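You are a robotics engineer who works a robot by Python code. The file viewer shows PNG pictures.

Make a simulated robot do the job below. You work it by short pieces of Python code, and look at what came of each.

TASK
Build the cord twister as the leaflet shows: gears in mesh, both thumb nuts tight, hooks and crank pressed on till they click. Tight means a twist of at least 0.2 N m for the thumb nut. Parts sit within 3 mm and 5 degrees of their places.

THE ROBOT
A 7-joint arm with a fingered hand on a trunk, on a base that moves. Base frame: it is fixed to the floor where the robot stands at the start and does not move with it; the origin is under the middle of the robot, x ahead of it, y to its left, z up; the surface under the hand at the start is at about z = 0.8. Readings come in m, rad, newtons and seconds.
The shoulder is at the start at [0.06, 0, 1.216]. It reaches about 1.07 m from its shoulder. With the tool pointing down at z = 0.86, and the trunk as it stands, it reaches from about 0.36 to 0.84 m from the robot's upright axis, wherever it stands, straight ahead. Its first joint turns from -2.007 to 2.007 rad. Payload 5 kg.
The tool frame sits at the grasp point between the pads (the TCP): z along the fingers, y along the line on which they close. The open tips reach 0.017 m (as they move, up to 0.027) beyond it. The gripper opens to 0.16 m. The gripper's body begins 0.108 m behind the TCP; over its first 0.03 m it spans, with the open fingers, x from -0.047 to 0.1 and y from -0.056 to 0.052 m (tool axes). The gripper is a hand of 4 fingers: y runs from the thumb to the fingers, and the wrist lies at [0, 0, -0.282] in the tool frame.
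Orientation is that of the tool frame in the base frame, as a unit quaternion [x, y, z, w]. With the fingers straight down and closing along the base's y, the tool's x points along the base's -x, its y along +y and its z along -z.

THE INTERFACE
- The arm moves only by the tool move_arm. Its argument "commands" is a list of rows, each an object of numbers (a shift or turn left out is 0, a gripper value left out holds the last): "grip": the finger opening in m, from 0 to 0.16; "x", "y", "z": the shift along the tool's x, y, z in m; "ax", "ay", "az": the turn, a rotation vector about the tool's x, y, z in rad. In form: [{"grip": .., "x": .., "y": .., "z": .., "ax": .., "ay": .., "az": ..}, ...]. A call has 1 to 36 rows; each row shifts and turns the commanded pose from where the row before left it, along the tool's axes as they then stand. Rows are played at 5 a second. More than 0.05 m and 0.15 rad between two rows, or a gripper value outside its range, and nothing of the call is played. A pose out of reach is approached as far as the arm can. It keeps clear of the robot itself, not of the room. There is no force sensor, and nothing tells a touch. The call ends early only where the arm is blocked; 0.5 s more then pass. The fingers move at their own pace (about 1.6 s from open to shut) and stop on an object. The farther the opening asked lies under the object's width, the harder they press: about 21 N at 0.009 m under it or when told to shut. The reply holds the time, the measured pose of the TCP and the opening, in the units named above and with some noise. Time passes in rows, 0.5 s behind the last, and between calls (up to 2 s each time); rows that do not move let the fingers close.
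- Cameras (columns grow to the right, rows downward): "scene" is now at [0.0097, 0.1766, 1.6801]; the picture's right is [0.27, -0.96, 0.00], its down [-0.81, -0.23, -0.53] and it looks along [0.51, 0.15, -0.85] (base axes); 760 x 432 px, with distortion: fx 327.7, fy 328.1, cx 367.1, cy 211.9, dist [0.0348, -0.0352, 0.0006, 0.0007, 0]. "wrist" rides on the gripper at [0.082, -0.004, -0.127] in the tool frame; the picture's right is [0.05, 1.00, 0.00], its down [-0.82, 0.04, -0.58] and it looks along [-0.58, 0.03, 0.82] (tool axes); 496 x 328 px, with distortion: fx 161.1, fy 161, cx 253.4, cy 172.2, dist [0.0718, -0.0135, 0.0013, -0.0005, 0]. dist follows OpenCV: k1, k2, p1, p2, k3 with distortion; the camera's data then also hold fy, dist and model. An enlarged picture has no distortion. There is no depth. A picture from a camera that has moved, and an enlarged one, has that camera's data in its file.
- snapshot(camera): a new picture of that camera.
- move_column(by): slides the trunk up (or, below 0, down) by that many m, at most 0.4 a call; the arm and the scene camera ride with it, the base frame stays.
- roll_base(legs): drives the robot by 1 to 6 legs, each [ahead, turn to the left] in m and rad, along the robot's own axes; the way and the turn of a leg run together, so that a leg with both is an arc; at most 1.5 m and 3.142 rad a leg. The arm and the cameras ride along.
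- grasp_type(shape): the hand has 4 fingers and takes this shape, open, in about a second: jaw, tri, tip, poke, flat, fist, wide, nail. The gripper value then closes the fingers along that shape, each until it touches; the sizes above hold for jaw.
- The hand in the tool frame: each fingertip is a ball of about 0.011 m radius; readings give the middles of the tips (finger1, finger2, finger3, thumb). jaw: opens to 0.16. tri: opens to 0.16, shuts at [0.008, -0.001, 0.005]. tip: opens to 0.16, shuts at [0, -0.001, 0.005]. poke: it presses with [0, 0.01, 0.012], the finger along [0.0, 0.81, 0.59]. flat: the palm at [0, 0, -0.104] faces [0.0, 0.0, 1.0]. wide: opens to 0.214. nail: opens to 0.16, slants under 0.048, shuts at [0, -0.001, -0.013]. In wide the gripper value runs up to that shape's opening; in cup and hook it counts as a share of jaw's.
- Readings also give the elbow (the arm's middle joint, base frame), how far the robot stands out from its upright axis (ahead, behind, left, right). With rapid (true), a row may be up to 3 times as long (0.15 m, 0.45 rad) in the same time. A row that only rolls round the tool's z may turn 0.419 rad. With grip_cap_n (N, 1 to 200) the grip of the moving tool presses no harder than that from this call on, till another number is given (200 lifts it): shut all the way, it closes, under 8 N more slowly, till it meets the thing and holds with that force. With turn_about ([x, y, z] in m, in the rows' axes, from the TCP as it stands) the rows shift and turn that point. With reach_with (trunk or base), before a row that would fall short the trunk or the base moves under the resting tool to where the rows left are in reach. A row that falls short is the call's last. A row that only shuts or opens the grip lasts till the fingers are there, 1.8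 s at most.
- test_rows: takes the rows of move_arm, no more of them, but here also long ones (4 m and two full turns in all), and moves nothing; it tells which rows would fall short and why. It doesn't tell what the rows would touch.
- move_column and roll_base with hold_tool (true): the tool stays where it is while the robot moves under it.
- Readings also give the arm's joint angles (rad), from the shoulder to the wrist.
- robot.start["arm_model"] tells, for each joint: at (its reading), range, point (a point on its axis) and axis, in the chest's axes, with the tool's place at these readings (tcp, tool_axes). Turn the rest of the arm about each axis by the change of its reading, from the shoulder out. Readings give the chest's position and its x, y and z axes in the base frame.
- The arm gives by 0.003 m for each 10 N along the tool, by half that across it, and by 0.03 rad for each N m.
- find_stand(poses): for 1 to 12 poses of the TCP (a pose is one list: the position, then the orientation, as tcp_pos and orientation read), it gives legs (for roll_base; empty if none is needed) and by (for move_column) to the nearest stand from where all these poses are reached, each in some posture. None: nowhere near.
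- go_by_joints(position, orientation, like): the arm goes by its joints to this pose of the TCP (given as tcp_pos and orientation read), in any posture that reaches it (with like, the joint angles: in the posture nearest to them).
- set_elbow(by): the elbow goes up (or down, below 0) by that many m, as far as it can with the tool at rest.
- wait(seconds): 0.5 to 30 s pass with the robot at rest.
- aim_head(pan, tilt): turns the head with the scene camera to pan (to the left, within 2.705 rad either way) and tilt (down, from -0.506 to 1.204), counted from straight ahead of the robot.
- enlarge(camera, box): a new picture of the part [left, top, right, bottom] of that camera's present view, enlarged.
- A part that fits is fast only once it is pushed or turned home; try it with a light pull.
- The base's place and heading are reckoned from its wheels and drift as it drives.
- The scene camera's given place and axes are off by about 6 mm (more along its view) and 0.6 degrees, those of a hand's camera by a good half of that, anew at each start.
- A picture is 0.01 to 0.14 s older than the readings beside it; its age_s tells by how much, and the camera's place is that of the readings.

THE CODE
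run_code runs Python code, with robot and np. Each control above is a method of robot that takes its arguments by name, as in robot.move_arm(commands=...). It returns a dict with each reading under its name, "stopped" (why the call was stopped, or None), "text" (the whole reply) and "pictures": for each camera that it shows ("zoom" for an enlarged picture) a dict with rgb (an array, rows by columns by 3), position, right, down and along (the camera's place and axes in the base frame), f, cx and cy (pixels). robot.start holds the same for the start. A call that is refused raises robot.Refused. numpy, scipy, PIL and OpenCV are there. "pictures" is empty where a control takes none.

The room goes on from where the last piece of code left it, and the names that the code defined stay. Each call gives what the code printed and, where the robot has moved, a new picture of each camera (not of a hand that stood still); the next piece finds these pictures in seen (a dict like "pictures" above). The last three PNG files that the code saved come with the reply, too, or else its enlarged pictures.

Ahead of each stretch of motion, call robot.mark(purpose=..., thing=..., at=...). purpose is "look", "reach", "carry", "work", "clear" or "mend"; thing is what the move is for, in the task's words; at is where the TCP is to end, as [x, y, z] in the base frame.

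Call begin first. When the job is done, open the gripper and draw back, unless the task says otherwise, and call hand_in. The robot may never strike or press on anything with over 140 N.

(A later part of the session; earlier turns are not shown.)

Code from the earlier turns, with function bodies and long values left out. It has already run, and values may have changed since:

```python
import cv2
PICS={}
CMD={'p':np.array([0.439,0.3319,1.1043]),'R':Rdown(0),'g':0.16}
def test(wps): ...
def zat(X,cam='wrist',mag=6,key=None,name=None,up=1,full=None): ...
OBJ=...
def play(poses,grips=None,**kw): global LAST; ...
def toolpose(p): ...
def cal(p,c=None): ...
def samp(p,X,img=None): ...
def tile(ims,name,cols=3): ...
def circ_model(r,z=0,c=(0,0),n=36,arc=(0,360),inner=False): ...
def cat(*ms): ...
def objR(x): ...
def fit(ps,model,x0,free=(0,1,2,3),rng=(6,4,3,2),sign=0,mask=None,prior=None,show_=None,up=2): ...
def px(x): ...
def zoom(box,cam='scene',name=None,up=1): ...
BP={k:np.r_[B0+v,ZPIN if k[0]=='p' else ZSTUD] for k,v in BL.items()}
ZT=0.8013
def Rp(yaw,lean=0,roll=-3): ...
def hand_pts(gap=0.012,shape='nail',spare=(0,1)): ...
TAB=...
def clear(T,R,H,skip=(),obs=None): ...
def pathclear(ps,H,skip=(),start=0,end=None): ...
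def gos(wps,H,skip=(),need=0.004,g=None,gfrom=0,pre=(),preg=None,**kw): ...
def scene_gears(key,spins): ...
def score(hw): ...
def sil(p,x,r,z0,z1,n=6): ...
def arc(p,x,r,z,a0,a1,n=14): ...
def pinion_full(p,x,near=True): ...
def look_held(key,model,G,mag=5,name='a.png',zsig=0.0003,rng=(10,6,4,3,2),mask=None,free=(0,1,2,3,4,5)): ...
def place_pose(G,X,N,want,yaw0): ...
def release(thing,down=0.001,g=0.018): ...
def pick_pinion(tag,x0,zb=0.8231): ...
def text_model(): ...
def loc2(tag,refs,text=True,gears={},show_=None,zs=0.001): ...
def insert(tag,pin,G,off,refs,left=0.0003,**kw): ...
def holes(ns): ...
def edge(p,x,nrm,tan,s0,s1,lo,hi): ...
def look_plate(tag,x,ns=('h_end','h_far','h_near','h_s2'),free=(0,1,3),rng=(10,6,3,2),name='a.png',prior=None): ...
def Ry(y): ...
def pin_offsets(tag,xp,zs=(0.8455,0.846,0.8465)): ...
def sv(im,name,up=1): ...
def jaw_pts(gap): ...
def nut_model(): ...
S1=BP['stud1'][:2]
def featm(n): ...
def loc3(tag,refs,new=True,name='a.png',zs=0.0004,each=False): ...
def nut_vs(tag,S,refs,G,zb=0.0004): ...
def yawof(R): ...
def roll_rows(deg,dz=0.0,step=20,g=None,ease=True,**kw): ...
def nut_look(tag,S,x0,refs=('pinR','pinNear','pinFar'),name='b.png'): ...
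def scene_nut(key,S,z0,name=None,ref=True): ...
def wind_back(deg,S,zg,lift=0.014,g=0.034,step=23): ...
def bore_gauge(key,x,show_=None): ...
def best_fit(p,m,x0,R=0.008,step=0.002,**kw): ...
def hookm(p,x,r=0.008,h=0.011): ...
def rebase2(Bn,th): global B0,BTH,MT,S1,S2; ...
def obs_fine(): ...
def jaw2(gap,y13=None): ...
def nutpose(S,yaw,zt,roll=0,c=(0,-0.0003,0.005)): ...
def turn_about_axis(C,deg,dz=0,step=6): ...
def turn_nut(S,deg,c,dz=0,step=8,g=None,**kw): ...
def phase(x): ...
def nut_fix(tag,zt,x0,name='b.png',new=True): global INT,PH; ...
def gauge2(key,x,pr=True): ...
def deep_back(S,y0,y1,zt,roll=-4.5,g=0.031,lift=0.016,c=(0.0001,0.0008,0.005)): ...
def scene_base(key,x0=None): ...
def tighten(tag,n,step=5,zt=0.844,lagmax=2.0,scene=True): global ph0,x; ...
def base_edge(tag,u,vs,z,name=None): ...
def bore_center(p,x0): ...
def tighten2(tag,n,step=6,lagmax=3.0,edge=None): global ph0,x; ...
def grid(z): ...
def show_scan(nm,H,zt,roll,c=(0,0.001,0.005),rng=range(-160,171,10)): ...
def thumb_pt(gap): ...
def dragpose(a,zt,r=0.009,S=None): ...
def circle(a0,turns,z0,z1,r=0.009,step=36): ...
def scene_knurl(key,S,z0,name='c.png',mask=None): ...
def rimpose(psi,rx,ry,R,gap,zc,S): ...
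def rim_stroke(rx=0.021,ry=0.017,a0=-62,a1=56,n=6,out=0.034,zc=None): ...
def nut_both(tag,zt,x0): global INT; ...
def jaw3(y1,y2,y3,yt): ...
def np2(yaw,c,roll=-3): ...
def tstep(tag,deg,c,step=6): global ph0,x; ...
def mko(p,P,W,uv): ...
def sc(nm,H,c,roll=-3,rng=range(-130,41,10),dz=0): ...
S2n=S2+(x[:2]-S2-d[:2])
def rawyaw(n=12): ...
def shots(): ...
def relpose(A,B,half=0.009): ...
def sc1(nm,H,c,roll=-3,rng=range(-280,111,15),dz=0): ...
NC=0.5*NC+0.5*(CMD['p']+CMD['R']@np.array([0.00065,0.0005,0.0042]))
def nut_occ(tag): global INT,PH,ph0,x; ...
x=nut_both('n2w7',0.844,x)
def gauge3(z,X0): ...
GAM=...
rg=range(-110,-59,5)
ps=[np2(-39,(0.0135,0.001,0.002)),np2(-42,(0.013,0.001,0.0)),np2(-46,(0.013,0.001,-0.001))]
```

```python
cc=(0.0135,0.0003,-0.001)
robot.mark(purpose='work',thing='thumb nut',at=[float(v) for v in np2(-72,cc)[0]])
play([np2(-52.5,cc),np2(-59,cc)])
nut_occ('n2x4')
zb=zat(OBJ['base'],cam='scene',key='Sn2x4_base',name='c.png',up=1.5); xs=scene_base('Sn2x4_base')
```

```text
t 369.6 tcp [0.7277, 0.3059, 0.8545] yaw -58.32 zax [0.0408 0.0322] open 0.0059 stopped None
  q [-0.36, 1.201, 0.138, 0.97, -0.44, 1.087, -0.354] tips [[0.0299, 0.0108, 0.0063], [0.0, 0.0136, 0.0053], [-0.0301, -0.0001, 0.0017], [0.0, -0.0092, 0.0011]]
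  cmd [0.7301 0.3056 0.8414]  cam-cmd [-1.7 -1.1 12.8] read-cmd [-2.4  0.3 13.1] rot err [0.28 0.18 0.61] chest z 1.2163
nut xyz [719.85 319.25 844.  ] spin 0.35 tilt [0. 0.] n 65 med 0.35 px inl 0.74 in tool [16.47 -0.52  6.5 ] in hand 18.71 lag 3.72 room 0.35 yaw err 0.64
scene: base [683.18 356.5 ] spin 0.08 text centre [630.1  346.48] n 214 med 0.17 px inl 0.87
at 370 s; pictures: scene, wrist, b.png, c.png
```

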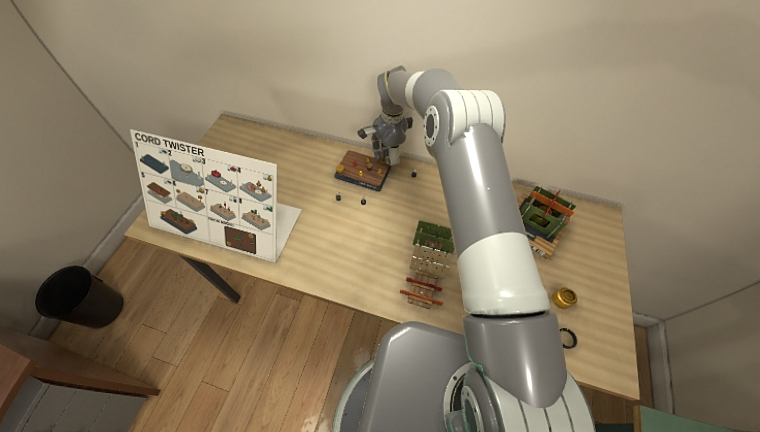

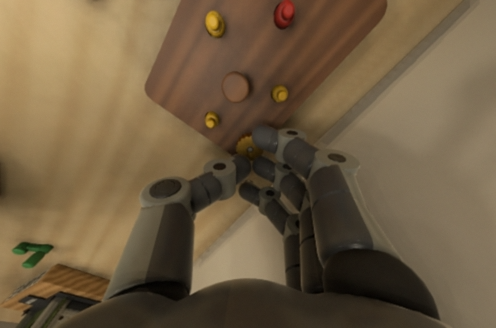

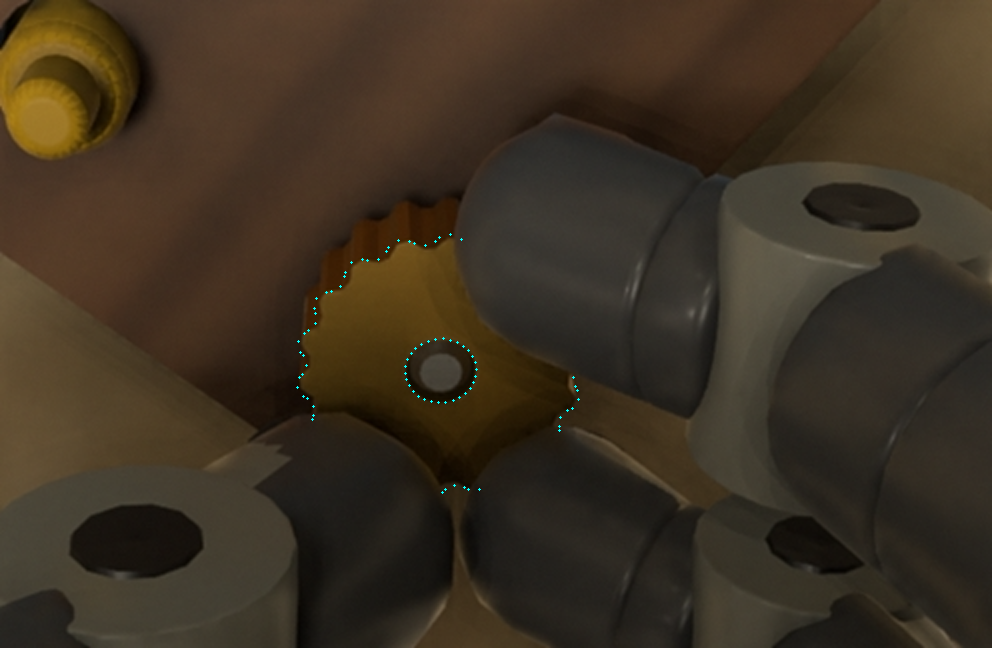

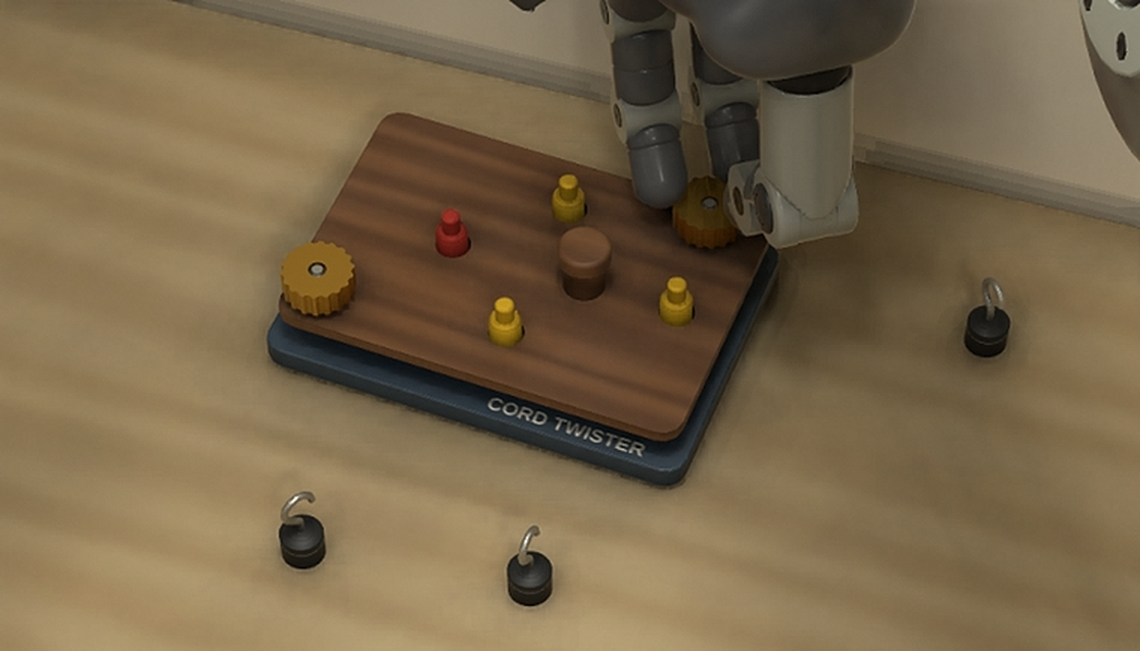

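```python
SA=shots()
ps=[np2(-59,(0.015,0.0,0.006)),np2(-59,(0.0155,0.0,0.013)),np2(-59,(0.0155,0.0,0.019))]
robot.mark(purpose='clear',thing='thumb nut',at=[float(v) for v in ps[-1][0]])
play(ps,[None,0.016,0.016])
SD=shots()
for k in SA: print(k, k in SD, end='; ')
relpose(SA,SD)
x=nut_both('n2x5',0.844,x)
```

```text
t 370.6 tcp [0.7275, 0.3035, 0.8638] yaw -59.08 zax [0.0381 0.0267] open 0.0168 stopped None
  q [-0.36, 1.176, 0.134, 0.988, -0.438, 1.101, -0.347] tips [[0.0306, 0.0188, 0.0059], [-0.0003, 0.0174, 0.0058], [-0.0292, 0.019, 0.0065], [-0.0003, -0.0201, 0.0042]]
  cmd [0.7305 0.3035 0.8613]  cam-cmd [-2.4  1.   2.5] read-cmd [-3.   0.   2.5] rot err [ 0.04  0.4  -0.13] chest z 1.2185
near True; far True; knob True; h3 True; crank True; [('near', 0.99), ('far', 0.99), ('knob', 0.99), ('h3', 0.43), ('crank', 1.0)] rms px 2.20 turn deg [-1.486 -3.051 -0.993] shift [-2.27 -0.82 14.3 ]
nut xyz [721.33 317.95 844.  ] spin -0.70 tilt [0. 0.] n 129 med 0.30 px inl 0.95 in tool [15.79  0.09 19.15] phase in hand 18.41 in room 19.30 yaw err -0.11
   by scale in tool [15.43  0.06 19.92]
at 371 s; pictures: scene, wrist, b.png
```

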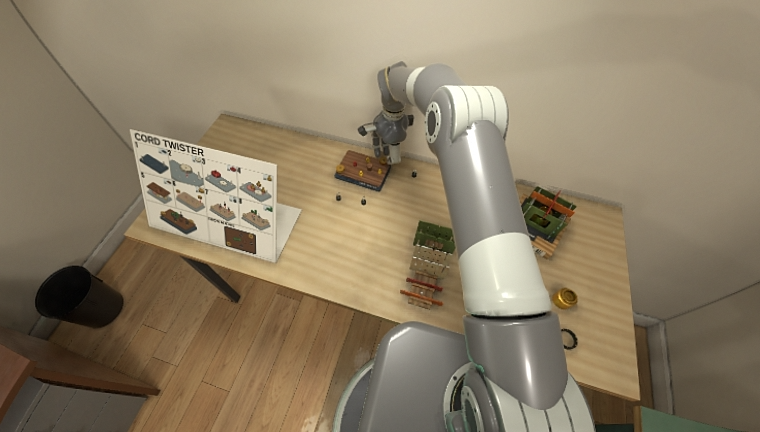

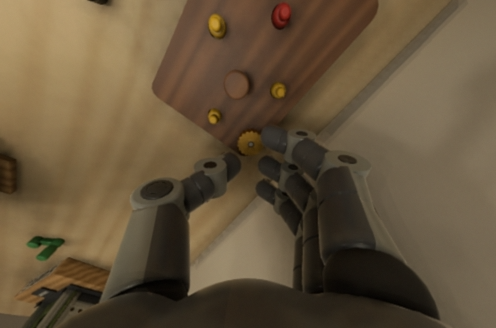

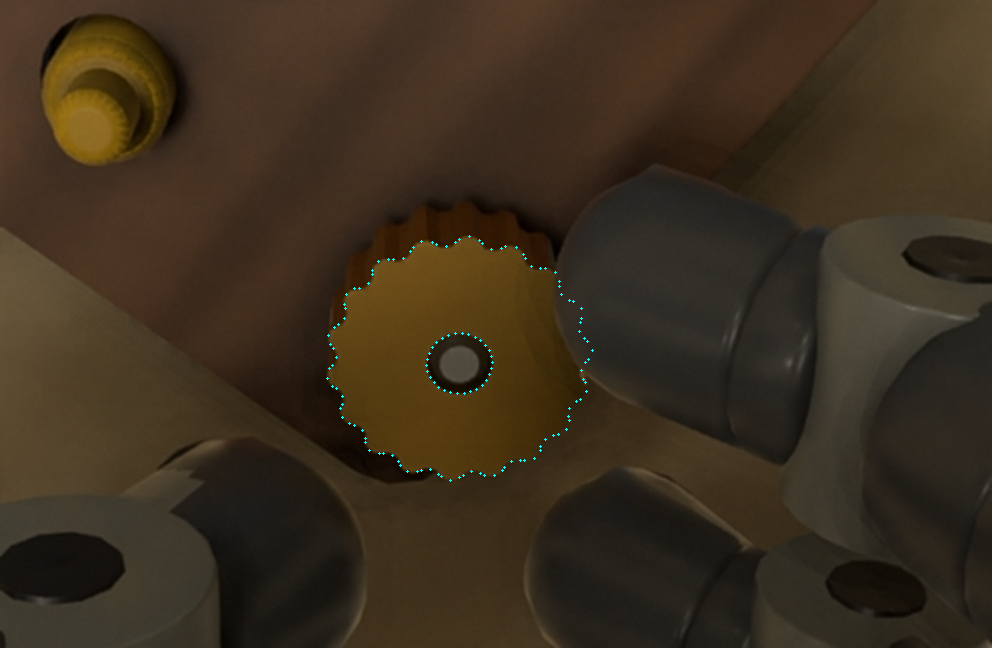

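```python
print([k for k in PICS if not k.endswith('_nut') and not k.endswith('_base')][:400])
print({k:np.round(v,4) for k,v in OBJ.items()})
```

```text
['S0_plate', 'S0_right', 'S0_red', 'S0_p3', 'S0_rack', 'W0_plate', 'W0_right', 'S0_full', 'W0_full', 'Wa_full', 'Wa_nut1', 'Wa_nut2', 'Wa_plateA', 'Wa_plateB', 'Wa_p1', 'Wa_p2', 'Wa_p3', 'Wa_hook1', 'Wa_hook2', 'Wa_hook3', 'Wa_crank', 'Wa_red', 'Sa_full', 'Sa_nut1', 'Sa_white', 'Sa_plateA', 'Sa_p3', 'Sa_red', 'Wb_full', 'Wb_stud1', 'Wb_stud2', 'Wb_nut1', 'Wb_nut2', 'Wb_p1', 'Wb_p2', 'Wb_hook1', 'Wb_hook2', 'Wb_hook3', 'Wb_white', 'Wb_crank', 'Wb_red', 'Sb_full', 'Sb_stud1', 'Sb_red', 'Sb_plateA', 'Wc_full', 'Wc_white', 'Wc_p2', 'Wc_hook3', 'Wc_crank', 'Wc_tip3', 'Wc_tip1', 'Sc_hand', 'Wd_full', 'Wd_white', 'Wd_p2', 'Wd_crank', 'Sd_hand', 'Wd_white6', 'We_white', 'Wf_white', 'Wg_white', 'Sg_hand', 'Wh_white', 'Sh_hand', 'Wi_white', 'Si_hand', 'Wj_white', 'Sj_hand', 'Wk_hand', 'Sk_hand', 'Wk_tip3', 'Wk_tip1', 'Wk_white', 'Wl_white', 'Wl_tip3', 'Wl_tip1', 'Sl_hand', 'Wm_white', 'Sm_hand', 'Wn_white', 'Sn_hand', 'Wo_white', 'Wp_white', 'Wp_full', 'Wp_pinC', 'Wp_pinNear', 'Wp_pinEnd', 'Wp_pinR', 'Wp_pinFar', 'Wp_stud1', 'Wp_stud2', 'Wp_hook2', 'Wp_nut1', 'Wp_hook3', 'Wq_pinNear', 'Wq_pinR', 'Wq_stud1', 'Wq_white', 'Wr_pinNear', 'Wr_pinR', 'Wr_stud1', 'Wr_white', 'Ws_pinNear', 'Ws_pinR', 'Ws_pinEnd', 'Ws_pinFar', 'Ws_stud1', 'Ws_white', 'Ws_full', 'Ws_hook2', 'Ws_nut1', 'Ws_p2', 'Ws_stud2', 'Wt_red', 'Wt_full', 'Wt_stud1', 'St_red', 'Wt_tip3', 'Wt_tip1', 'St_hand', 'Wu_red', 'Wv_red', 'Ww_red', 'Wx_red', 'Wy_red', 'Wz_red', 'Waa_red', 'Wab_red', 'Wac_red', 'Wad_red', 'Wad_tip3', 'Wad_tip1', 'Sad_hand', 'Wae_red', 'Waf_red', 'Wag_red', 'Wah_red', 'Wai_pinNear', 'Wai_pinEnd', 'Wai_stud1', 'Wai_red', 'Waj_pinNear', 'Waj_pinEnd',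 'Waj_stud1', 'Waj_red', 'Wak_p3', 'Wal_p3', 'Wam_p3', 'Wan_p3', 'Wao_pinNear', 'Wao_pinEnd', 'Wao_stud1', 'Wao_p3', 'Wap_pinNear', 'Wap_pinEnd', 'Wap_stud1', 'Wap_held', 'Waq_p1', 'Waq_full', 'Waq_hook1', 'Waq_h_end', 'Waq_h_s1', 'Waq_stud1', 'War1_p', 'War2_p', 'War3_p', 'Was_full', 'Was_stud1', 'Was_stud2', 'Was_pinNear', 'Was_hook2', 'Was_hook3', 'Was_p', 'Was_text0', 'Was_text1', 'Was_pinFar', 'Wat_text0', 'Wat_text1', 'Wat_pinFar', 'Wat_held', 'Wau_p2', 'Wau_full', 'Wau_nut2', 'Wau_hub', 'Wau_cknob', 'Wau_hook3', 'Wau_nut1', 'Wav1_p', 'Wav2_p', 'Wav3_p', 'Waw_stud1', 'Waw_stud2', 'Waw_text0', 'Waw_text1', 'Waw_pinEnd', 'Waw_pinFar', 'Waw_p', 'Wax_stud1', 'Wax_stud2', 'Wax_text0', 'Wax_text1', 'Wax_pinFar', 'Wax_p', 'Way_full', 'Way_knob', 'Way_h_end', 'Way_h_far', 'Way_h_near', 'Way_h_red', 'Way_h_s1', 'Way_h_s2', 'Waz_h_end', 'Waz_h_far', 'Waz_h_near', 'Waz_h_s2', 'Wba_h_end', 'Wba_h_far', 'Wba_h_near', 'Wba_h_s2', 'Wbb_h_end', 'Wbb_h_far', 'Wbb_h_near', 'Wbb_h_s2', 'Wbb_knob', 'Wbc_pinC', 'Wbc_pinNear', 'Wbc_pinFar', 'Wbc_pinR', 'Wbc_stud2', 'Wbc_hook2', 'Wbc_h_end', 'Wbc_h_far', 'Wbc_h_near', 'Wbc_h_s2', 'Wbd_h_end', 'Wbd_h_far', 'Wbd_h_near', 'Wbd_h_s2', 'Wbd_text0', 'Wbd_text1', 'Wbe_h_end', 'Wbe_h_far', 'Wbe_h_near', 'Wbe_h_s2', 'Wbe_text0', 'Wbe_text1', 'Wbf_h_end', 'Wbf_h_far', 'Wbf_h_near', 'Wbf_h_s2', 'Wbg_h_end', 'Wbg_h_far', 'Wbg_h_near', 'Wbg_h_s2', 'Wbg_hook1', 'Wbg_hook3', 'Sbg_nut1', 'Wbh_full', 'Wbh_stud1', 'Wbh_stud2', 'Wbh_nut1', 'Wbh_hook2', 'Wbh_hook1', 'Wbh_hook3', 'Wbi_nut1', 'Wbj_nut1', 'Wbk_nut1', 'Wbl_nut1', 'Wbm_stud1', 'Wbm_nut1', 'Wbm_pinR', 'Wbm_pinNear', 'Wbm_pinFar', 'Wbn_pinR', 'Wbn_pinNear', 'Wbn_pinFar', 'Wbo_pinR', 'Wbo_pinNear', 'Wbo_pinFar', 'Wbp_pinR', 'Wbp_pinNear', 'Wbp_pinFar', 'Wbq_pinR', 'Wbq_pinNear', 'Wbq_pinFar', 'Wbr_pinR',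 'Wbr_pinNear', 'Wbr_pinFar', 'Wbs_pinR', 'Wbs_pinNear', 'Wbs_pinFar', 'Wbu_pinR', 'Wbu_pinNear', 'Wbu_pinFar', 'Wbw_pinR', 'Wbw_pinNear', 'Wbw_pinFar', 'Wby_pinR', 'Wby_pinNear', 'Wby_pinFar', 'Wby_hook2', 'Wbz_pinR', 'Wbz_pinNear', 'Wbz_pinFar', 'Wbz_hook2', 'Wck_pinFar', 'Wck_pinEnd', 'Wcv_edge', 'Wcv0_edge', 'Wcv1_edge', 'Wcv2_edge', 'Wcw0_edge', 'Wcw1_edge', 'Wcw2_edge', 'Wcw3_edge', 'Wcw4_edge', 'Wcw5_edge', 'Wcx0_edge', 'WcyL_edge', 'WcyF_edge', 'Swall_r', 'Swall_l', 'Wde_nut2', 'Wdi_nut2', 'Wdj_stud2', 'Wdj_pinEnd', 'Wdj_pinFar', 'Wdj_pinNear', 'Wdk_pinEnd', 'Wdk_pinFar', 'Wdl_pinEnd', 'Wdl_pinFar', 'Wdm_pinEnd', 'Wdm_pinFar', 'Wdo_pinEnd', 'Wdo_pinFar', 'Wdo_pinNear', 'Sdp', 'Sdq', 'Sdr', 'Sds', 'Sdt', 'Sdu', 'Sdw', 'Wn2r0_pinFar', 'Wn2r0_pinEnd', 'Wn2r0_pinNear', 'tmp']
{'base': array([0.685, 0.365, 0.815]), 'nut1': array([0.585, 0.246, 0.81 ]), 'nut2': array([0.5476, 0.0987, 0.8107]), 'hook1': array([0.5606, 0.4258, 0.82  ]), 'hook2': array([0.5665, 0.3437, 0.82  ]), 'hook3': array([0.7193, 0.2087, 0.82  ]), 'p1': array([0.489, 0.468, 0.82 ]), 'p2': array([0.635, 0.124, 0.82 ]), 'p3': array([0.303, 0.395, 0.82 ]), 'white': array([ 0.68 , -0.003,  0.81 ]), 'red': array([0.64 , 0.605, 0.82 ]), 'crank': array([ 0.545, -0.028,  0.82 ]), 'plateA': array([0.455, 0.38 , 0.805]), 'plateB': array([0.465, 0.31 , 0.805]), 'stud1': array([0.652, 0.447, 0.83 ]), 'stud2': array([0.72 , 0.325, 0.83 ]), 'pinC': array([0.6857, 0.36  , 0.8186]), 'pinNear': array([0.6551, 0.3812, 0.8198]), 'pinEnd': array([0.6807, 0.3236, 0.8197]), 'pinR': array([0.69  , 0.4119, 0.8198]), 'pinFar': array([0.7191, 0.3747, 0.8183]), 'knob': array([0.4545, 0.3728, 0.818 ]), 'h_end': array([0.4545, 0.4084, 0.8066]), 'h_s1': array([0.4125, 0.4077, 0.8066]), 'h_far': array([0.4837, 0.3526, 0.8066]), 'hub':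 array([ 0.5335, -0.036 ,  0.81  ]), 'cknob': array([ 0.5585, -0.028 ,  0.82  ]), 'h_near': array([0.4209, 0.3552, 0.8066]), 'h_red': array([0.4509, 0.3198, 0.8066]), 'h_s2': array([0.4893, 0.2827, 0.8066])}
at 371 s; pictures: none, as the robot has not moved
```

```python
B=lambda k,g=1.4: np.clip(PICS[k]['rgb']*g,0,255).astype(np.uint8)
tile([B(k) for k in ('Waq_hook1','Wbh_hook1','Wbg_hook1','Wby_hook2','Wbh_hook2','Ws_hook2','Wc_hook3','Wau_hook3','Wbg_hook3')],'a.png',3)
tile([B(k) for k in ('Wc_crank','Wb_crank','Wd_crank','Wau_hub','Wau_cknob','Wah_red')],'b.png',3)
z=zoom([150,185,285,262],name='c.png',up=2)
```

```text
at 371 s; pictures: a.png, b.png, c.png
```

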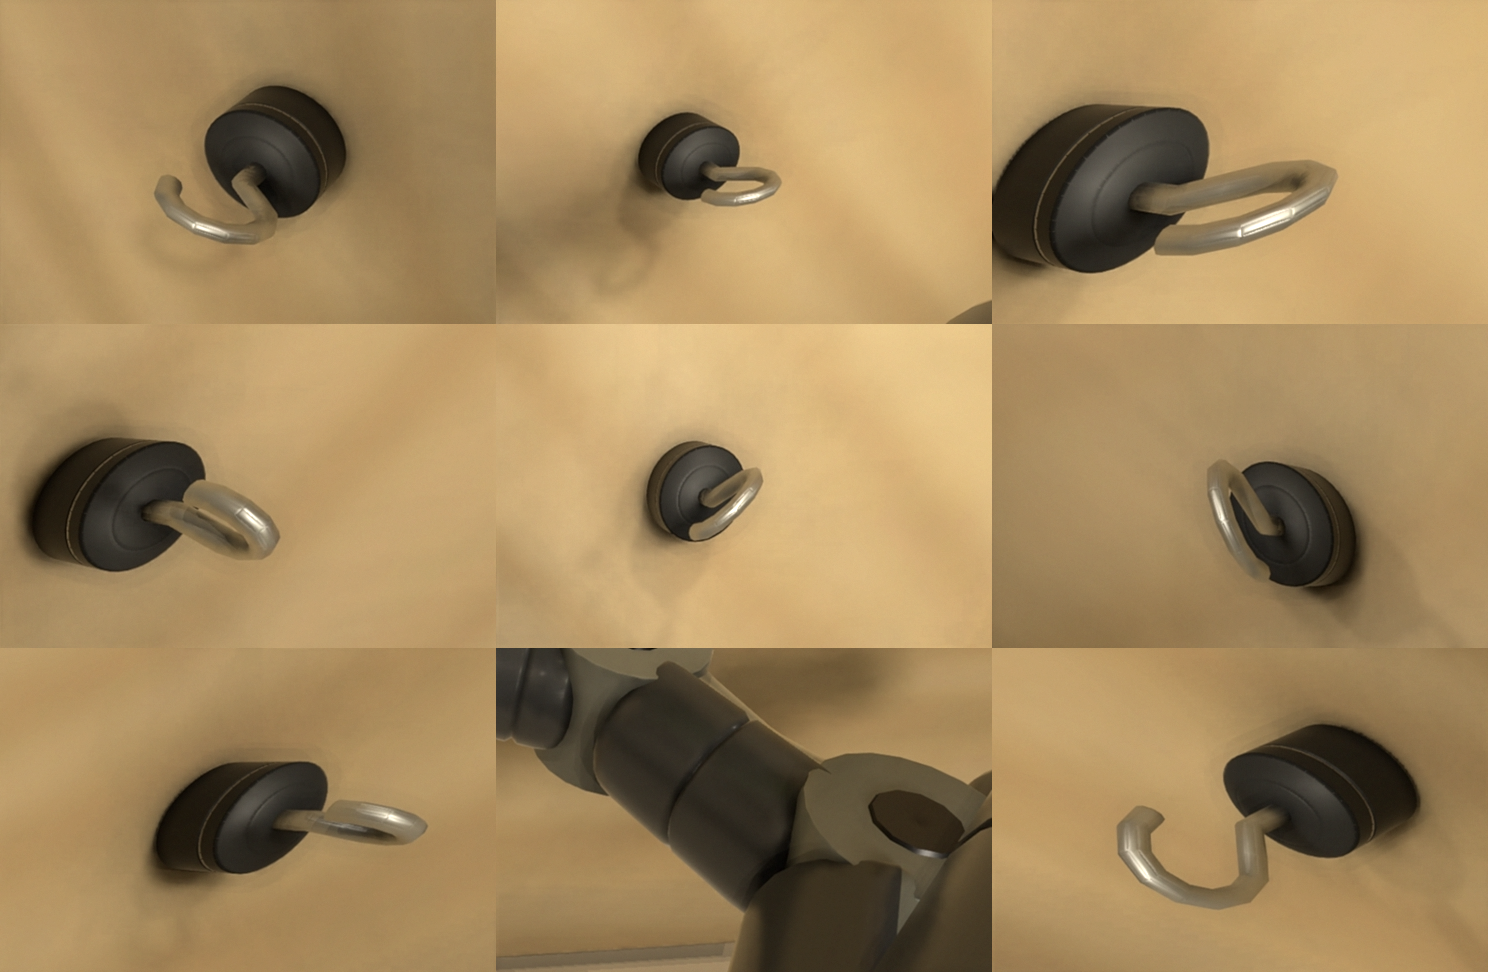

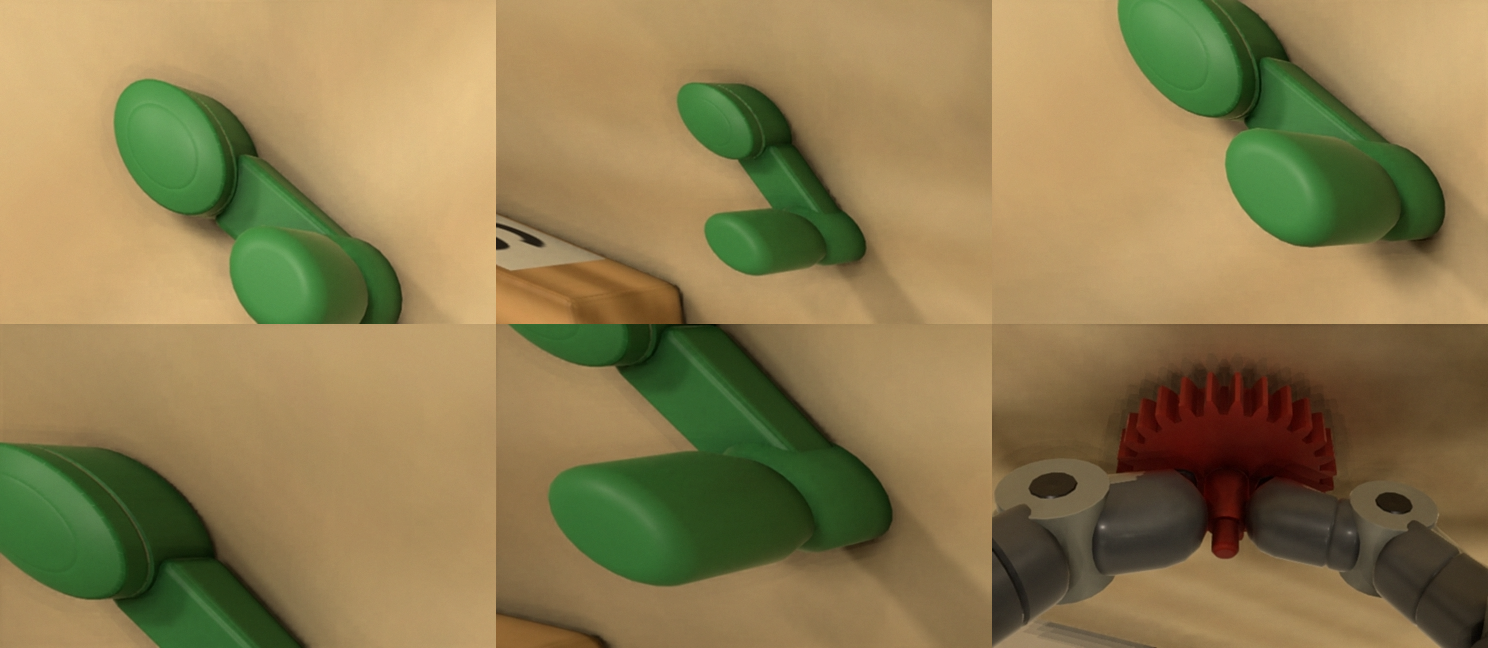

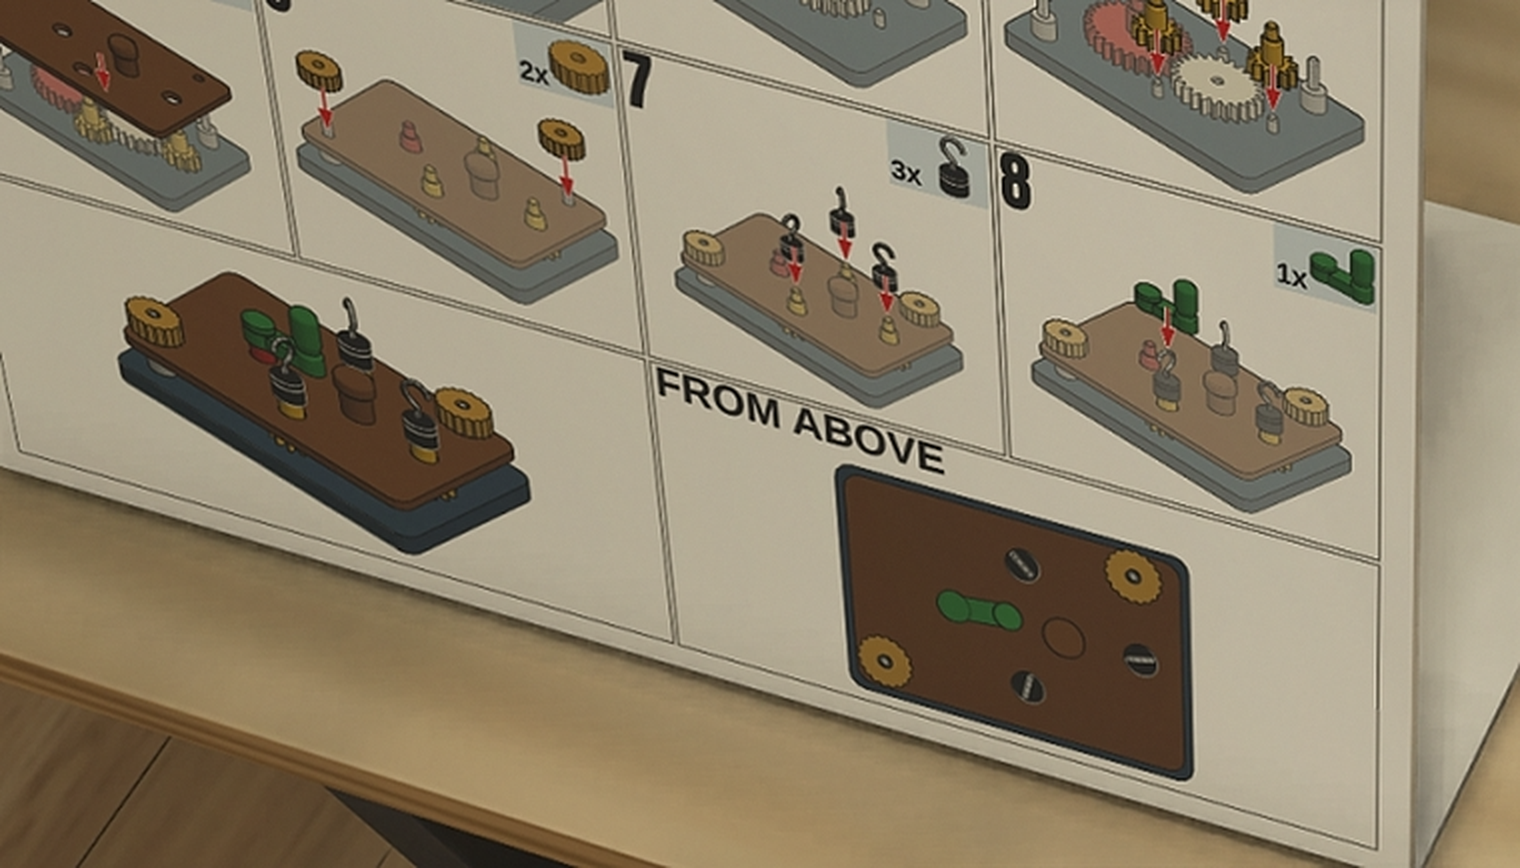

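```python
HK={'hook1':['Waq_hook1','Wbh_hook1','Wbg_hook1'],'hook2':['Wby_hook2','Wbh_hook2','Ws_hook2','Wbz_hook2'],'hook3':['Wc_hook3','Wbg_hook3','Wbh_hook3','Was_hook3']}
HX={}
for n,ks in HK.items():
    for k in ks:
        p=cal(PICS[k]); x0=np.r_[TAB[n][:2],ZT,0,0,0]
        try:
            xx,i=best_fit(p,hookm,x0,R=0.004); HX[k]=xx; v=xx[:3]-np.array(p['position']); print(k,px(xx),i,'view az %.0f el %.0f'%(np.degrees(np.arctan2(v[1],v[0])),np.degrees(np.arctan2(-v[2],np.hypot(*v[:2])))))
        except Exception as e: print(k,e)
```

```text
Waq_hook1 xyz [559.37 423.8  801.3 ] spin 0.00 tilt [0. 0.] n 37 med 0.51 px inl 0.78 view az 28 el 59
Wbh_hook1 xyz [560.12 425.87 801.3 ] spin 0.00 tilt [0. 0.] n 64 med 0.43 px inl 0.66 view az 99 el 57
Wbg_hook1 xyz [559.65 425.92 801.3 ] spin 0.00 tilt [0. 0.] n 51 med 0.72 px inl 0.57 view az 109 el 54
Wby_hook2 xyz [567.69 341.94 801.3 ] spin 0.00 tilt [0. 0.] n 57 med 0.55 px inl 0.61 view az -164 el 56
Wbh_hook2 xyz [566.28 343.3  801.3 ] spin 0.00 tilt [0. 0.] n 61 med 0.40 px inl 0.67 view az 106 el 74
Ws_hook2 xyz [566.52 343.41 801.3 ] spin 0.00 tilt [0. 0.] n 59 med 0.36 px inl 0.78 view az -113 el 71
Wbz_hook2 xyz [566.04 343.27 801.3 ] spin 0.00 tilt [0. 0.] n 57 med 0.77 px inl 0.53 view az -166 el 56
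Wc_hook3 xyz [719.36 209.66 801.3 ] spin 0.00 tilt [0. 0.] n 56 med 0.63 px inl 0.59 view az 56 el 47
Wbg_hook3 xyz [719.32 208.34 801.3 ] spin 0.00 tilt [0. 0.] n 57 med 0.59 px inl 0.67 view az -43 el 41
Wbh_hook3 xyz [719.44 208.39 801.3 ] spin 0.00 tilt [0. 0.] n 66 med 0.69 px inl 0.56 view az -29 el 55
Was_hook3 xyz [719.17 209.52 801.3 ] spin 0.00 tilt [0. 0.] n 63 med 0.49 px inl 0.59 view az -22 el 52
at 371 s; pictures: none, as the robot has not moved
```

```python
def mkhook(r,h,ch=0.0004):
    def m(p,x): return cat(circ_model(r-ch*0.5,h-ch*0.3,n=40),arc(p,x,r-ch*0.5,ch*0.3,-75,75,16),sil(p,x,r,0.002,h-0.002,4))
    return m
for r_ in (0.0075,0.0078,0.008,0.0082):
    o=[]
    for h_ in (0.0105,0.011,0.0115,0.012,0.0125):
        s_=[]
        for k in HX:
            xx,i=fit(cal(PICS[k]),mkhook(r_,h_),HX[k],free=(0,1),rng=(4,3,2)); s_.append(float(i.split()[3]))
        o.append('%.2f'%np.mean(s_))
    print(r_,o)
def plane(p,C,psi,half=0.012,z0=0.0,z1=0.037,res=0.00008):
    e=np.array([np.cos(np.radians(psi)),np.sin(np.radians(psi)),0]); a=np.arange(-half,half,res); zz=np.arange(z1,z0,-res)
    X=np.array(C[:3])+a[None,:,None]*e+zz[:,None,None]*np.array([0,0,1.])
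    im=np.ascontiguousarray(np.clip(samp(p,X)*1.4,0,255).astype(np.uint8))
    for h in range(0,36,5):
        v=int((z1-h/1000)/res); cv2.line(im,(0,v),(12,v),(0,255,255)); cv2.putText(im,str(h),(14,v+4),0,0.4,(0,255,255))
    for s in range(-10,11,5): u=int((s/1000+half)/res); cv2.line(im,(u,0),(u,10),(0,255,255))
    cv2.putText(im,str(psi),(200,30),0,0.6,(0,255,255)); return im
tile([plane(cal(PICS[k]),HX[k],ps_) for k in ('Wbg_hook3','Wbh_hook3') for ps_ in (30,40,50,60,70)],'a.png',5)
```

```text
0.0075 ['0.70', '0.57', '0.64', '0.63', '0.55']
0.0078 ['0.64', '0.62', '0.78', '0.89', '0.54']
0.008 ['0.47', '0.45', '0.49', '0.60', '0.58']
0.0082 ['0.61', '0.45', '0.35', '0.61', '0.55']
at 371 s; pictures: a.png
```

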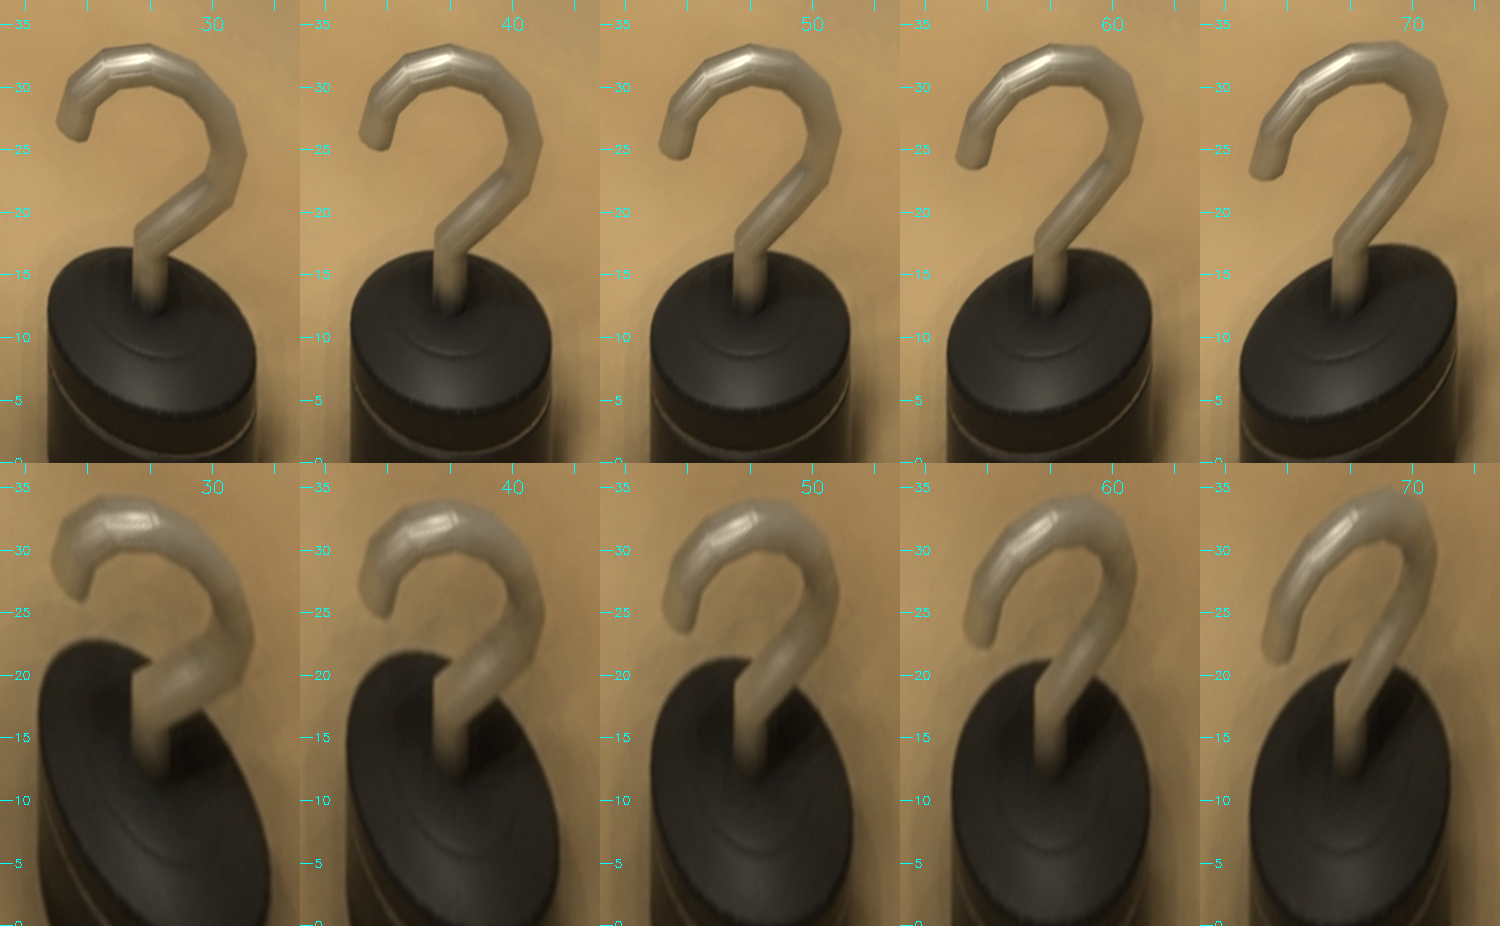

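```python
WL=[(0,0.0145),(0,0.0172)]+[(0.006*np.cos(a),0.026+0.006*np.sin(a)) for a in np.radians(np.linspace(-32,190,9))]
WL=np.array([[a,0,b] for a,b in WL])
def wirem(p,x,rw=0.0013):
    o=objR(x).T@(np.array(p['position'])-x[:3]); P=[];T=[]
    for j,(a,b) in enumerate(zip(WL[:-1],WL[1:])):
        t=(b-a)/np.linalg.norm(b-a)
        for f in ((0.3,0.5,0.7) if j==1 else (0.3,0.7)):
            c=a+(b-a)*f; v=(o-c)/np.linalg.norm(o-c); n=np.cross(t,v)
            if np.linalg.norm(n)<0.45: continue
            n/=np.linalg.norm(n); P+=[c+n*rw,c-n*rw]; T+=[t,-t]
    return np.array(P),np.array(T)
hbody=mkhook(0.0081,0.0113)
def hookfull(p,x): return cat(hbody(p,x),wirem(p,x))
ims=[];HS={}
for n,ks in HK.items():
    for k in ks:
        p=cal(PICS[k]); xb,i=fit(p,hbody,HX[k],free=(0,1),rng=(4,3,2)); best=None
        for s in range(0,360,10):
            y=xb.copy(); y[3]=np.radians(s); y,i=fit(p,wirem,y,free=(3,),rng=(4,2)); s_=float(i.split()[-1])*int(i.split()[1])
            if best is None or s_>best[0]: best=(s_,y)
        y,i=fit(p,hookfull,best[1],free=(0,1,2,3),rng=(3,2,2),show_=ims,up=1); HX[k]=y; print(k,px(y),i)
tile(ims,'a.png',3)
```

```text
Waq_hook1 xyz [560.65 424.55 800.24] spin 136.46 tilt [0. 0.] n 65 med 0.54 px inl 0.66
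Wbh_hook1 xyz [560.39 424.05 804.02] spin 143.12 tilt [0. 0.] n 98 med 0.25 px inl 0.76
Wbg_hook1 xyz [560.15 424.41 803.45] spin 143.22 tilt [0. 0.] n 83 med 0.44 px inl 0.80
Wby_hook2 xyz [569.53 342.51 803.64] spin 171.41 tilt [0. 0.] n 94 med 0.38 px inl 0.79
Wbh_hook2 xyz [566.43 342.67 803.57] spin 147.16 tilt [0. 0.] n 82 med 0.29 px inl 0.72
Ws_hook2 xyz [566.53 343.37 800.84] spin 107.50 tilt [0. 0.] n 74 med 0.45 px inl 0.69
Wbz_hook2 xyz [568.1  343.79 804.  ] spin 171.01 tilt [0. 0.] n 87 med 0.33 px inl 0.80
Wc_hook3 xyz [720.51 211.4  798.84] spin 42.02 tilt [0. 0.] n 81 med 0.37 px inl 0.72
Wbg_hook3 xyz [716.39 211.   803.92] spin 39.07 tilt [0. 0.] n 90 med 0.55 px inl 0.69
Wbh_hook3 xyz [717.63 209.37 803.88] spin 41.23 tilt [0. 0.] n 103 med 0.31 px inl 0.74
Was_hook3 xyz [718.05 209.93 802.7 ] spin 26.36 tilt [0. 0.] n 89 med 0.24 px inl 0.82
at 371 s; pictures: a.png
```

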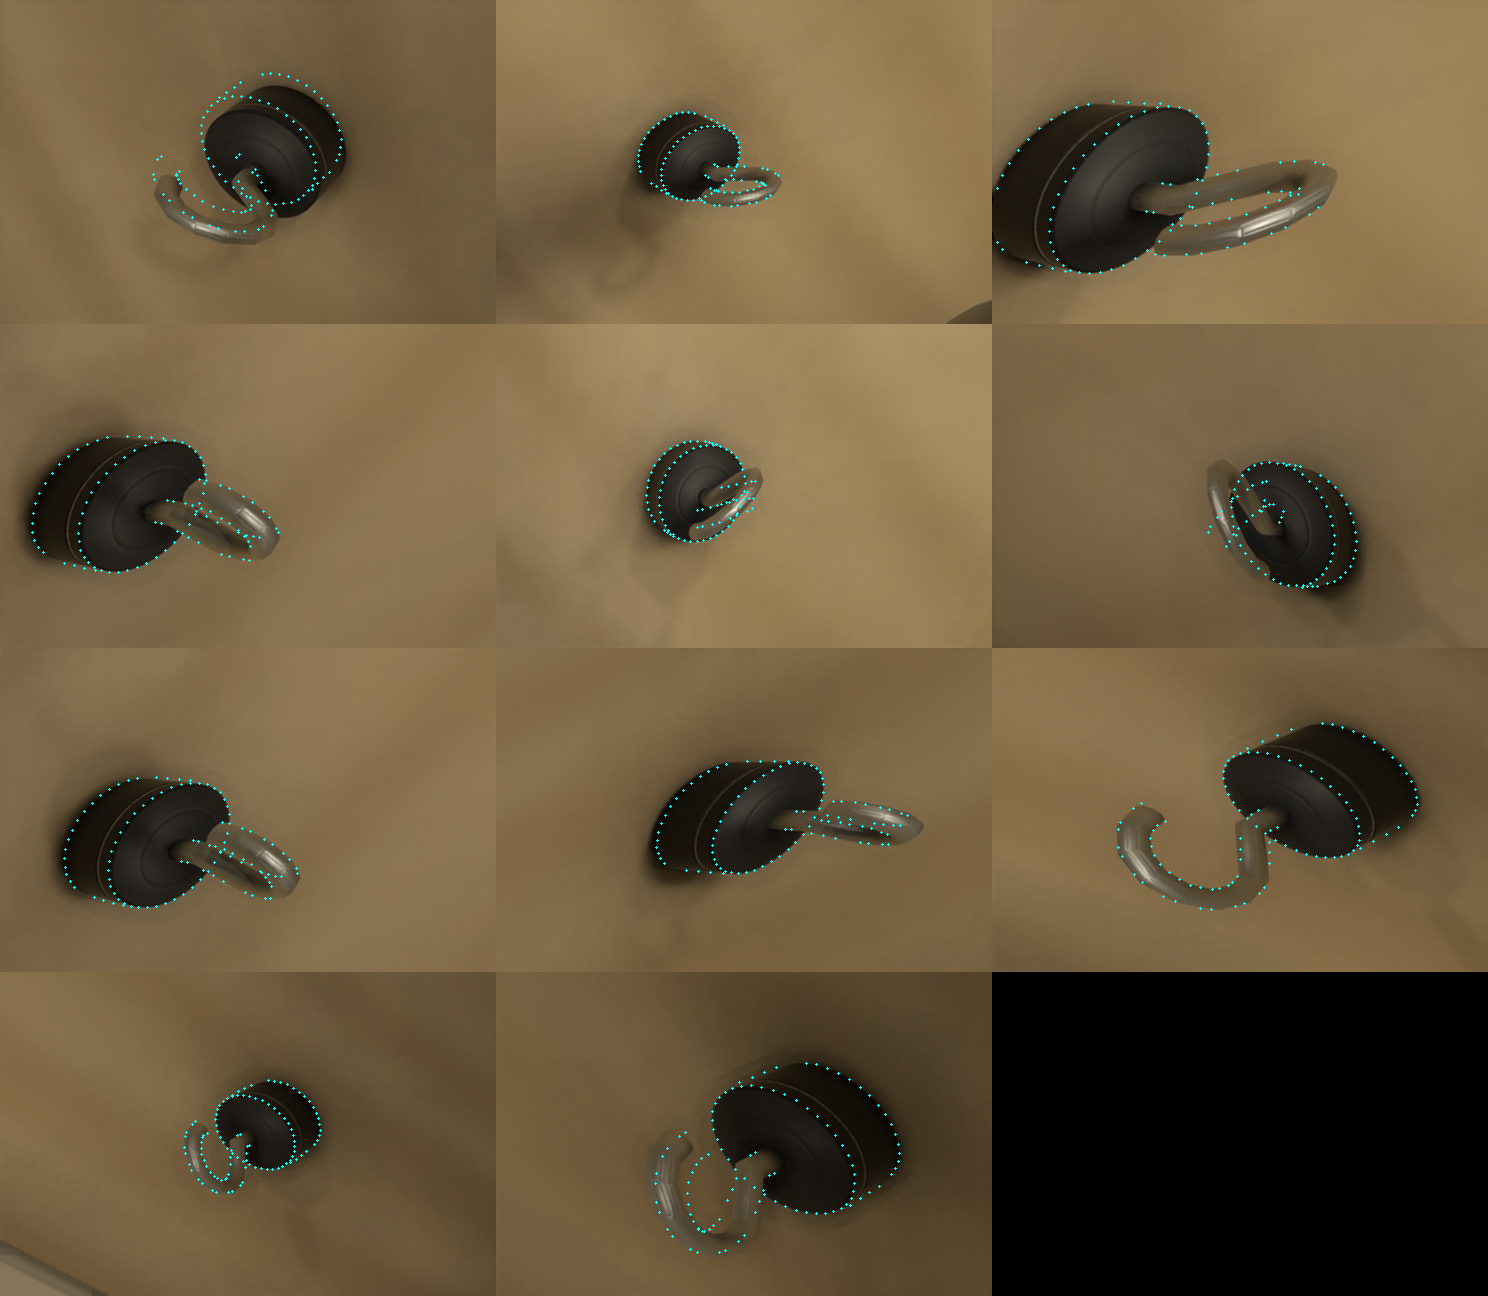

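```python
good=['Wbh_hook1','Wbg_hook1','Wby_hook2','Wbz_hook2','Wbg_hook3','Wbh_hook3']
WL0=WL.copy(); 
def score(r_,h_,dz,sl):
    global WL
    WL=WL0.copy(); WL[1:,2]+=dz; WL[:,0]*=sl; hb=mkhook(r_,h_); s_=[]
    for k in good:
        y=HX[k].copy(); v=y[:3]-np.array(cal(PICS[k])['position']); y[:3]+=v/v[2]*(ZT-y[2])
        y,i=fit(cal(PICS[k]),lambda p,x:cat(hb(p,x),wirem(p,x)),y,free=(0,1,3),rng=(3,2)); s_.append(float(i.split()[3]))
    return np.mean(s_)
res=sorted((score(r_,h_,dz,1.0),r_,h_,dz) for r_ in (0.008,0.0082,0.0084) for h_ in (0.011,0.0115,0.012) for dz in (0,0.0005,0.001))
print(res[:5]); _,r_,h_,dz=res[0]; WL=WL0.copy(); WL[1:,2]+=dz; hbody=mkhook(r_,h_)
PINS={n:np.array(BP[n][:2]) for n in ('pinNear','pinFar','pinEnd','pinR')}
def scanpin(n,H,zb,obs,roll,rng=range(-280,111,10),skip=()):
    o=[]
    for y in rng:
        R=Rp(y,0,roll); T=np.r_[PINS[n],0.838]-R@np.array([0,-0.001,zb]); c_=clear(T,R,H,skip=(n,n+'_top')+tuple(skip),obs=obs); o.append('%d:%.0f%s'%(y,c_[0]*1000,'' if c_[0]>0.003 else '('+c_[1][:7]+')'))
    print(n,' '.join(o))
ob=obs_fine()
for n in ('pinFar','pinEnd','pinNear'):
    print('tip'); scanpin(n,hand_pts(0.022,'tip',(0,1)),0.018,ob,-4,rng=range(-130,131,10))
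    print('nail'); scanpin(n,hand_pts(0.022,'nail',(0,1)),-0.0005,ob,-3,rng=range(-130,131,10))
```

```text
[(np.float64(0.3733333333333333), 0.0082, 0.0115, 0.0005), (np.float64(0.4483333333333334), 0.008, 0.0115, 0), (np.float64(0.4783333333333333), 0.0082, 0.0115, 0), (np.float64(0.5000000000000001), 0.0082, 0.0115, 0.001), (np.float64(0.535), 0.008, 0.012, 0.0005)]
tip
pinFar -130:-41(wall) -120:-49(wall) -110:-52(wall) -100:-52(wall) -90:-50(wall) -80:-52(wall) -70:-51(wall) -60:-46(wall) -50:-37(wall) -40:-25(wall) -30:-9(wall) -20:4 -10:4 0:3(stud2) 10:3(stud2) 20:4 30:7 40:9 50:11 60:9 70:5 80:1(knob) 90:-2(knob) 100:-5(knob) 110:-6(knob) 120:-6(knob) 130:-4(knob)
nail
pinFar -130:-43(wall) -120:-50(wall) -110:-54(wall) -100:-53(wall) -90:-52(wall) -80:-54(wall) -70:-52(wall) -60:-47(wall) -50:-38(wall) -40:-26(wall) -30:-10(wall) -20:1(stud2) -10:-2(stud2) 0:-3(stud2) 10:-3(stud2) 20:-6(stud1) 30:-5(stud1) 40:1(red_top) 50:-5(stud1) 60:-5(stud1) 70:4 80:-0(knob) 90:-5(knob) 100:-8(knob) 110:-9(knob) 120:-9(knob) 130:-8(knob)
tip
pinEnd -130:-6(wall) -120:-13(wall) -110:-17(wall) -100:-16(wall) -90:-15(wall) -80:-17(wall) -70:-16(wall) -60:-10(wall) -50:-2(wall) -40:1(knob) -30:-2(knob) -20:-5(knob) -10:-6(knob) 0:-6(knob) 10:-4(knob) 20:-1(knob) 30:2(knob) 40:6 50:2(stud2) 60:-1(stud2) 70:-4(stud2) 80:-5(stud2) 90:-5(stud2) 100:-5(stud2) 110:-3(stud2) 120:-0(stud2) 130:2(knob)
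nail
pinEnd -130:-7(wall) -120:-15(wall) -110:-18(wall) -100:-18(wall) -90:-16(wall) -80:-19(wall) -70:-17(wall) -60:-12(wall) -50:-3(wall) -40:-0(knob) -30:-5(knob) -20:-8(knob) -10:-9(knob) 0:-9(knob) 10:-8(knob) 20:-4(knob) 30:-6(stud1) 40:6 50:2(stud2) 60:-2(stud2) 70:-5(stud2) 80:-6(stud2) 90:-6(stud2) 100:-5(stud2) 110:-4(stud2) 120:-1(stud2) 130:3
tip
pinNear -130:-6(knob) -120:-6(knob) -110:-4(knob) -100:-1(knob) -90:2(knob) -80:6 -70:10 -60:10 -50:9 -40:10 -30:12 -20:15 -10:11 0:7 10:2(knob) 20:-2(knob) 30:-6(knob) 40:-9(knob) 50:-10(knob) 60:-10(knob) 70:-8(knob) 80:-5(knob) 90:-1(knob) 100:4 110:8 120:5 130:4
nail
pinNear -130:-9(knob) -120:-9(knob) -110:-8(knob) -100:-4(knob) -90:1(knob) -80:6 -70:7 -60:2(red_top) -50:1(red_top) -40:2(red_top) -30:6 -20:11 -10:9 0:7 10:3 20:-2(knob) 30:-7(knob) 40:-11(knob) 50:-12(knob) 60:-12(knob) 70:-11(knob) 80:-6(knob) 90:-1(knob) 100:4 110:3(red_top) 120:-2(red_top) 130:-4(red_top)
at 371 s; pictures: none, as the robot has not moved
```

```python
NC2=NC.copy(); NC=np.r_[S1+[0.0015,-0.0003],0.8422]
TAB['stud2']=np.r_[S2n,0.0135,0.844]
pe,Re=np2(50,(0.0145,0.0,0.019))
robot.mark(purpose='reach',thing='thumb nut',at=[float(v) for v in np2(50,(0.0145,0,0.008))[0]])
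p0=CMD['p']
wps=[(p0+[-0.004,0.004,0.022],Rp(-50,0,-3)),(pe+[0,-0.004,0.02],Rp(42,0,-3)),(pe,Re)]
print(test(wps))
gos(wps,jaw_pts(0.024),need=-0.001,g=0.024,blend=0.02)
x=nut_both('n1a',0.844,np.r_[S1,0.844,0,0,0])
```

```text
every row is in reach
fingertips at the last pose, as now bent (base frame): [[0.628, 0.448, 0.859], [0.648, 0.47, 0.859], [0.667, 0.493, 0.859], [0.677, 0.446, 0.859]]
clearance -5.1 mm to wall at row 0 of 15
Traceback (most recent call last):
  File "code217", line 8, in <module>
    gos(wps,jaw_pts(0.024),need=-0.001,g=0.024,blend=0.02)
    ~~~^^^^^^^^^^^^^^^^^^^^^^^^^^^^^^^^^^^^^^^^^^^^^^^^^^^
  File "code61", line 15, in gos
    if c[0]<need: raise RuntimeError('too close')
                  ^^^^^^^^^^^^^^^^^^^^^^^^^^^^^^^
RuntimeError: too close
at 371 s; pictures: scene, wrist
```

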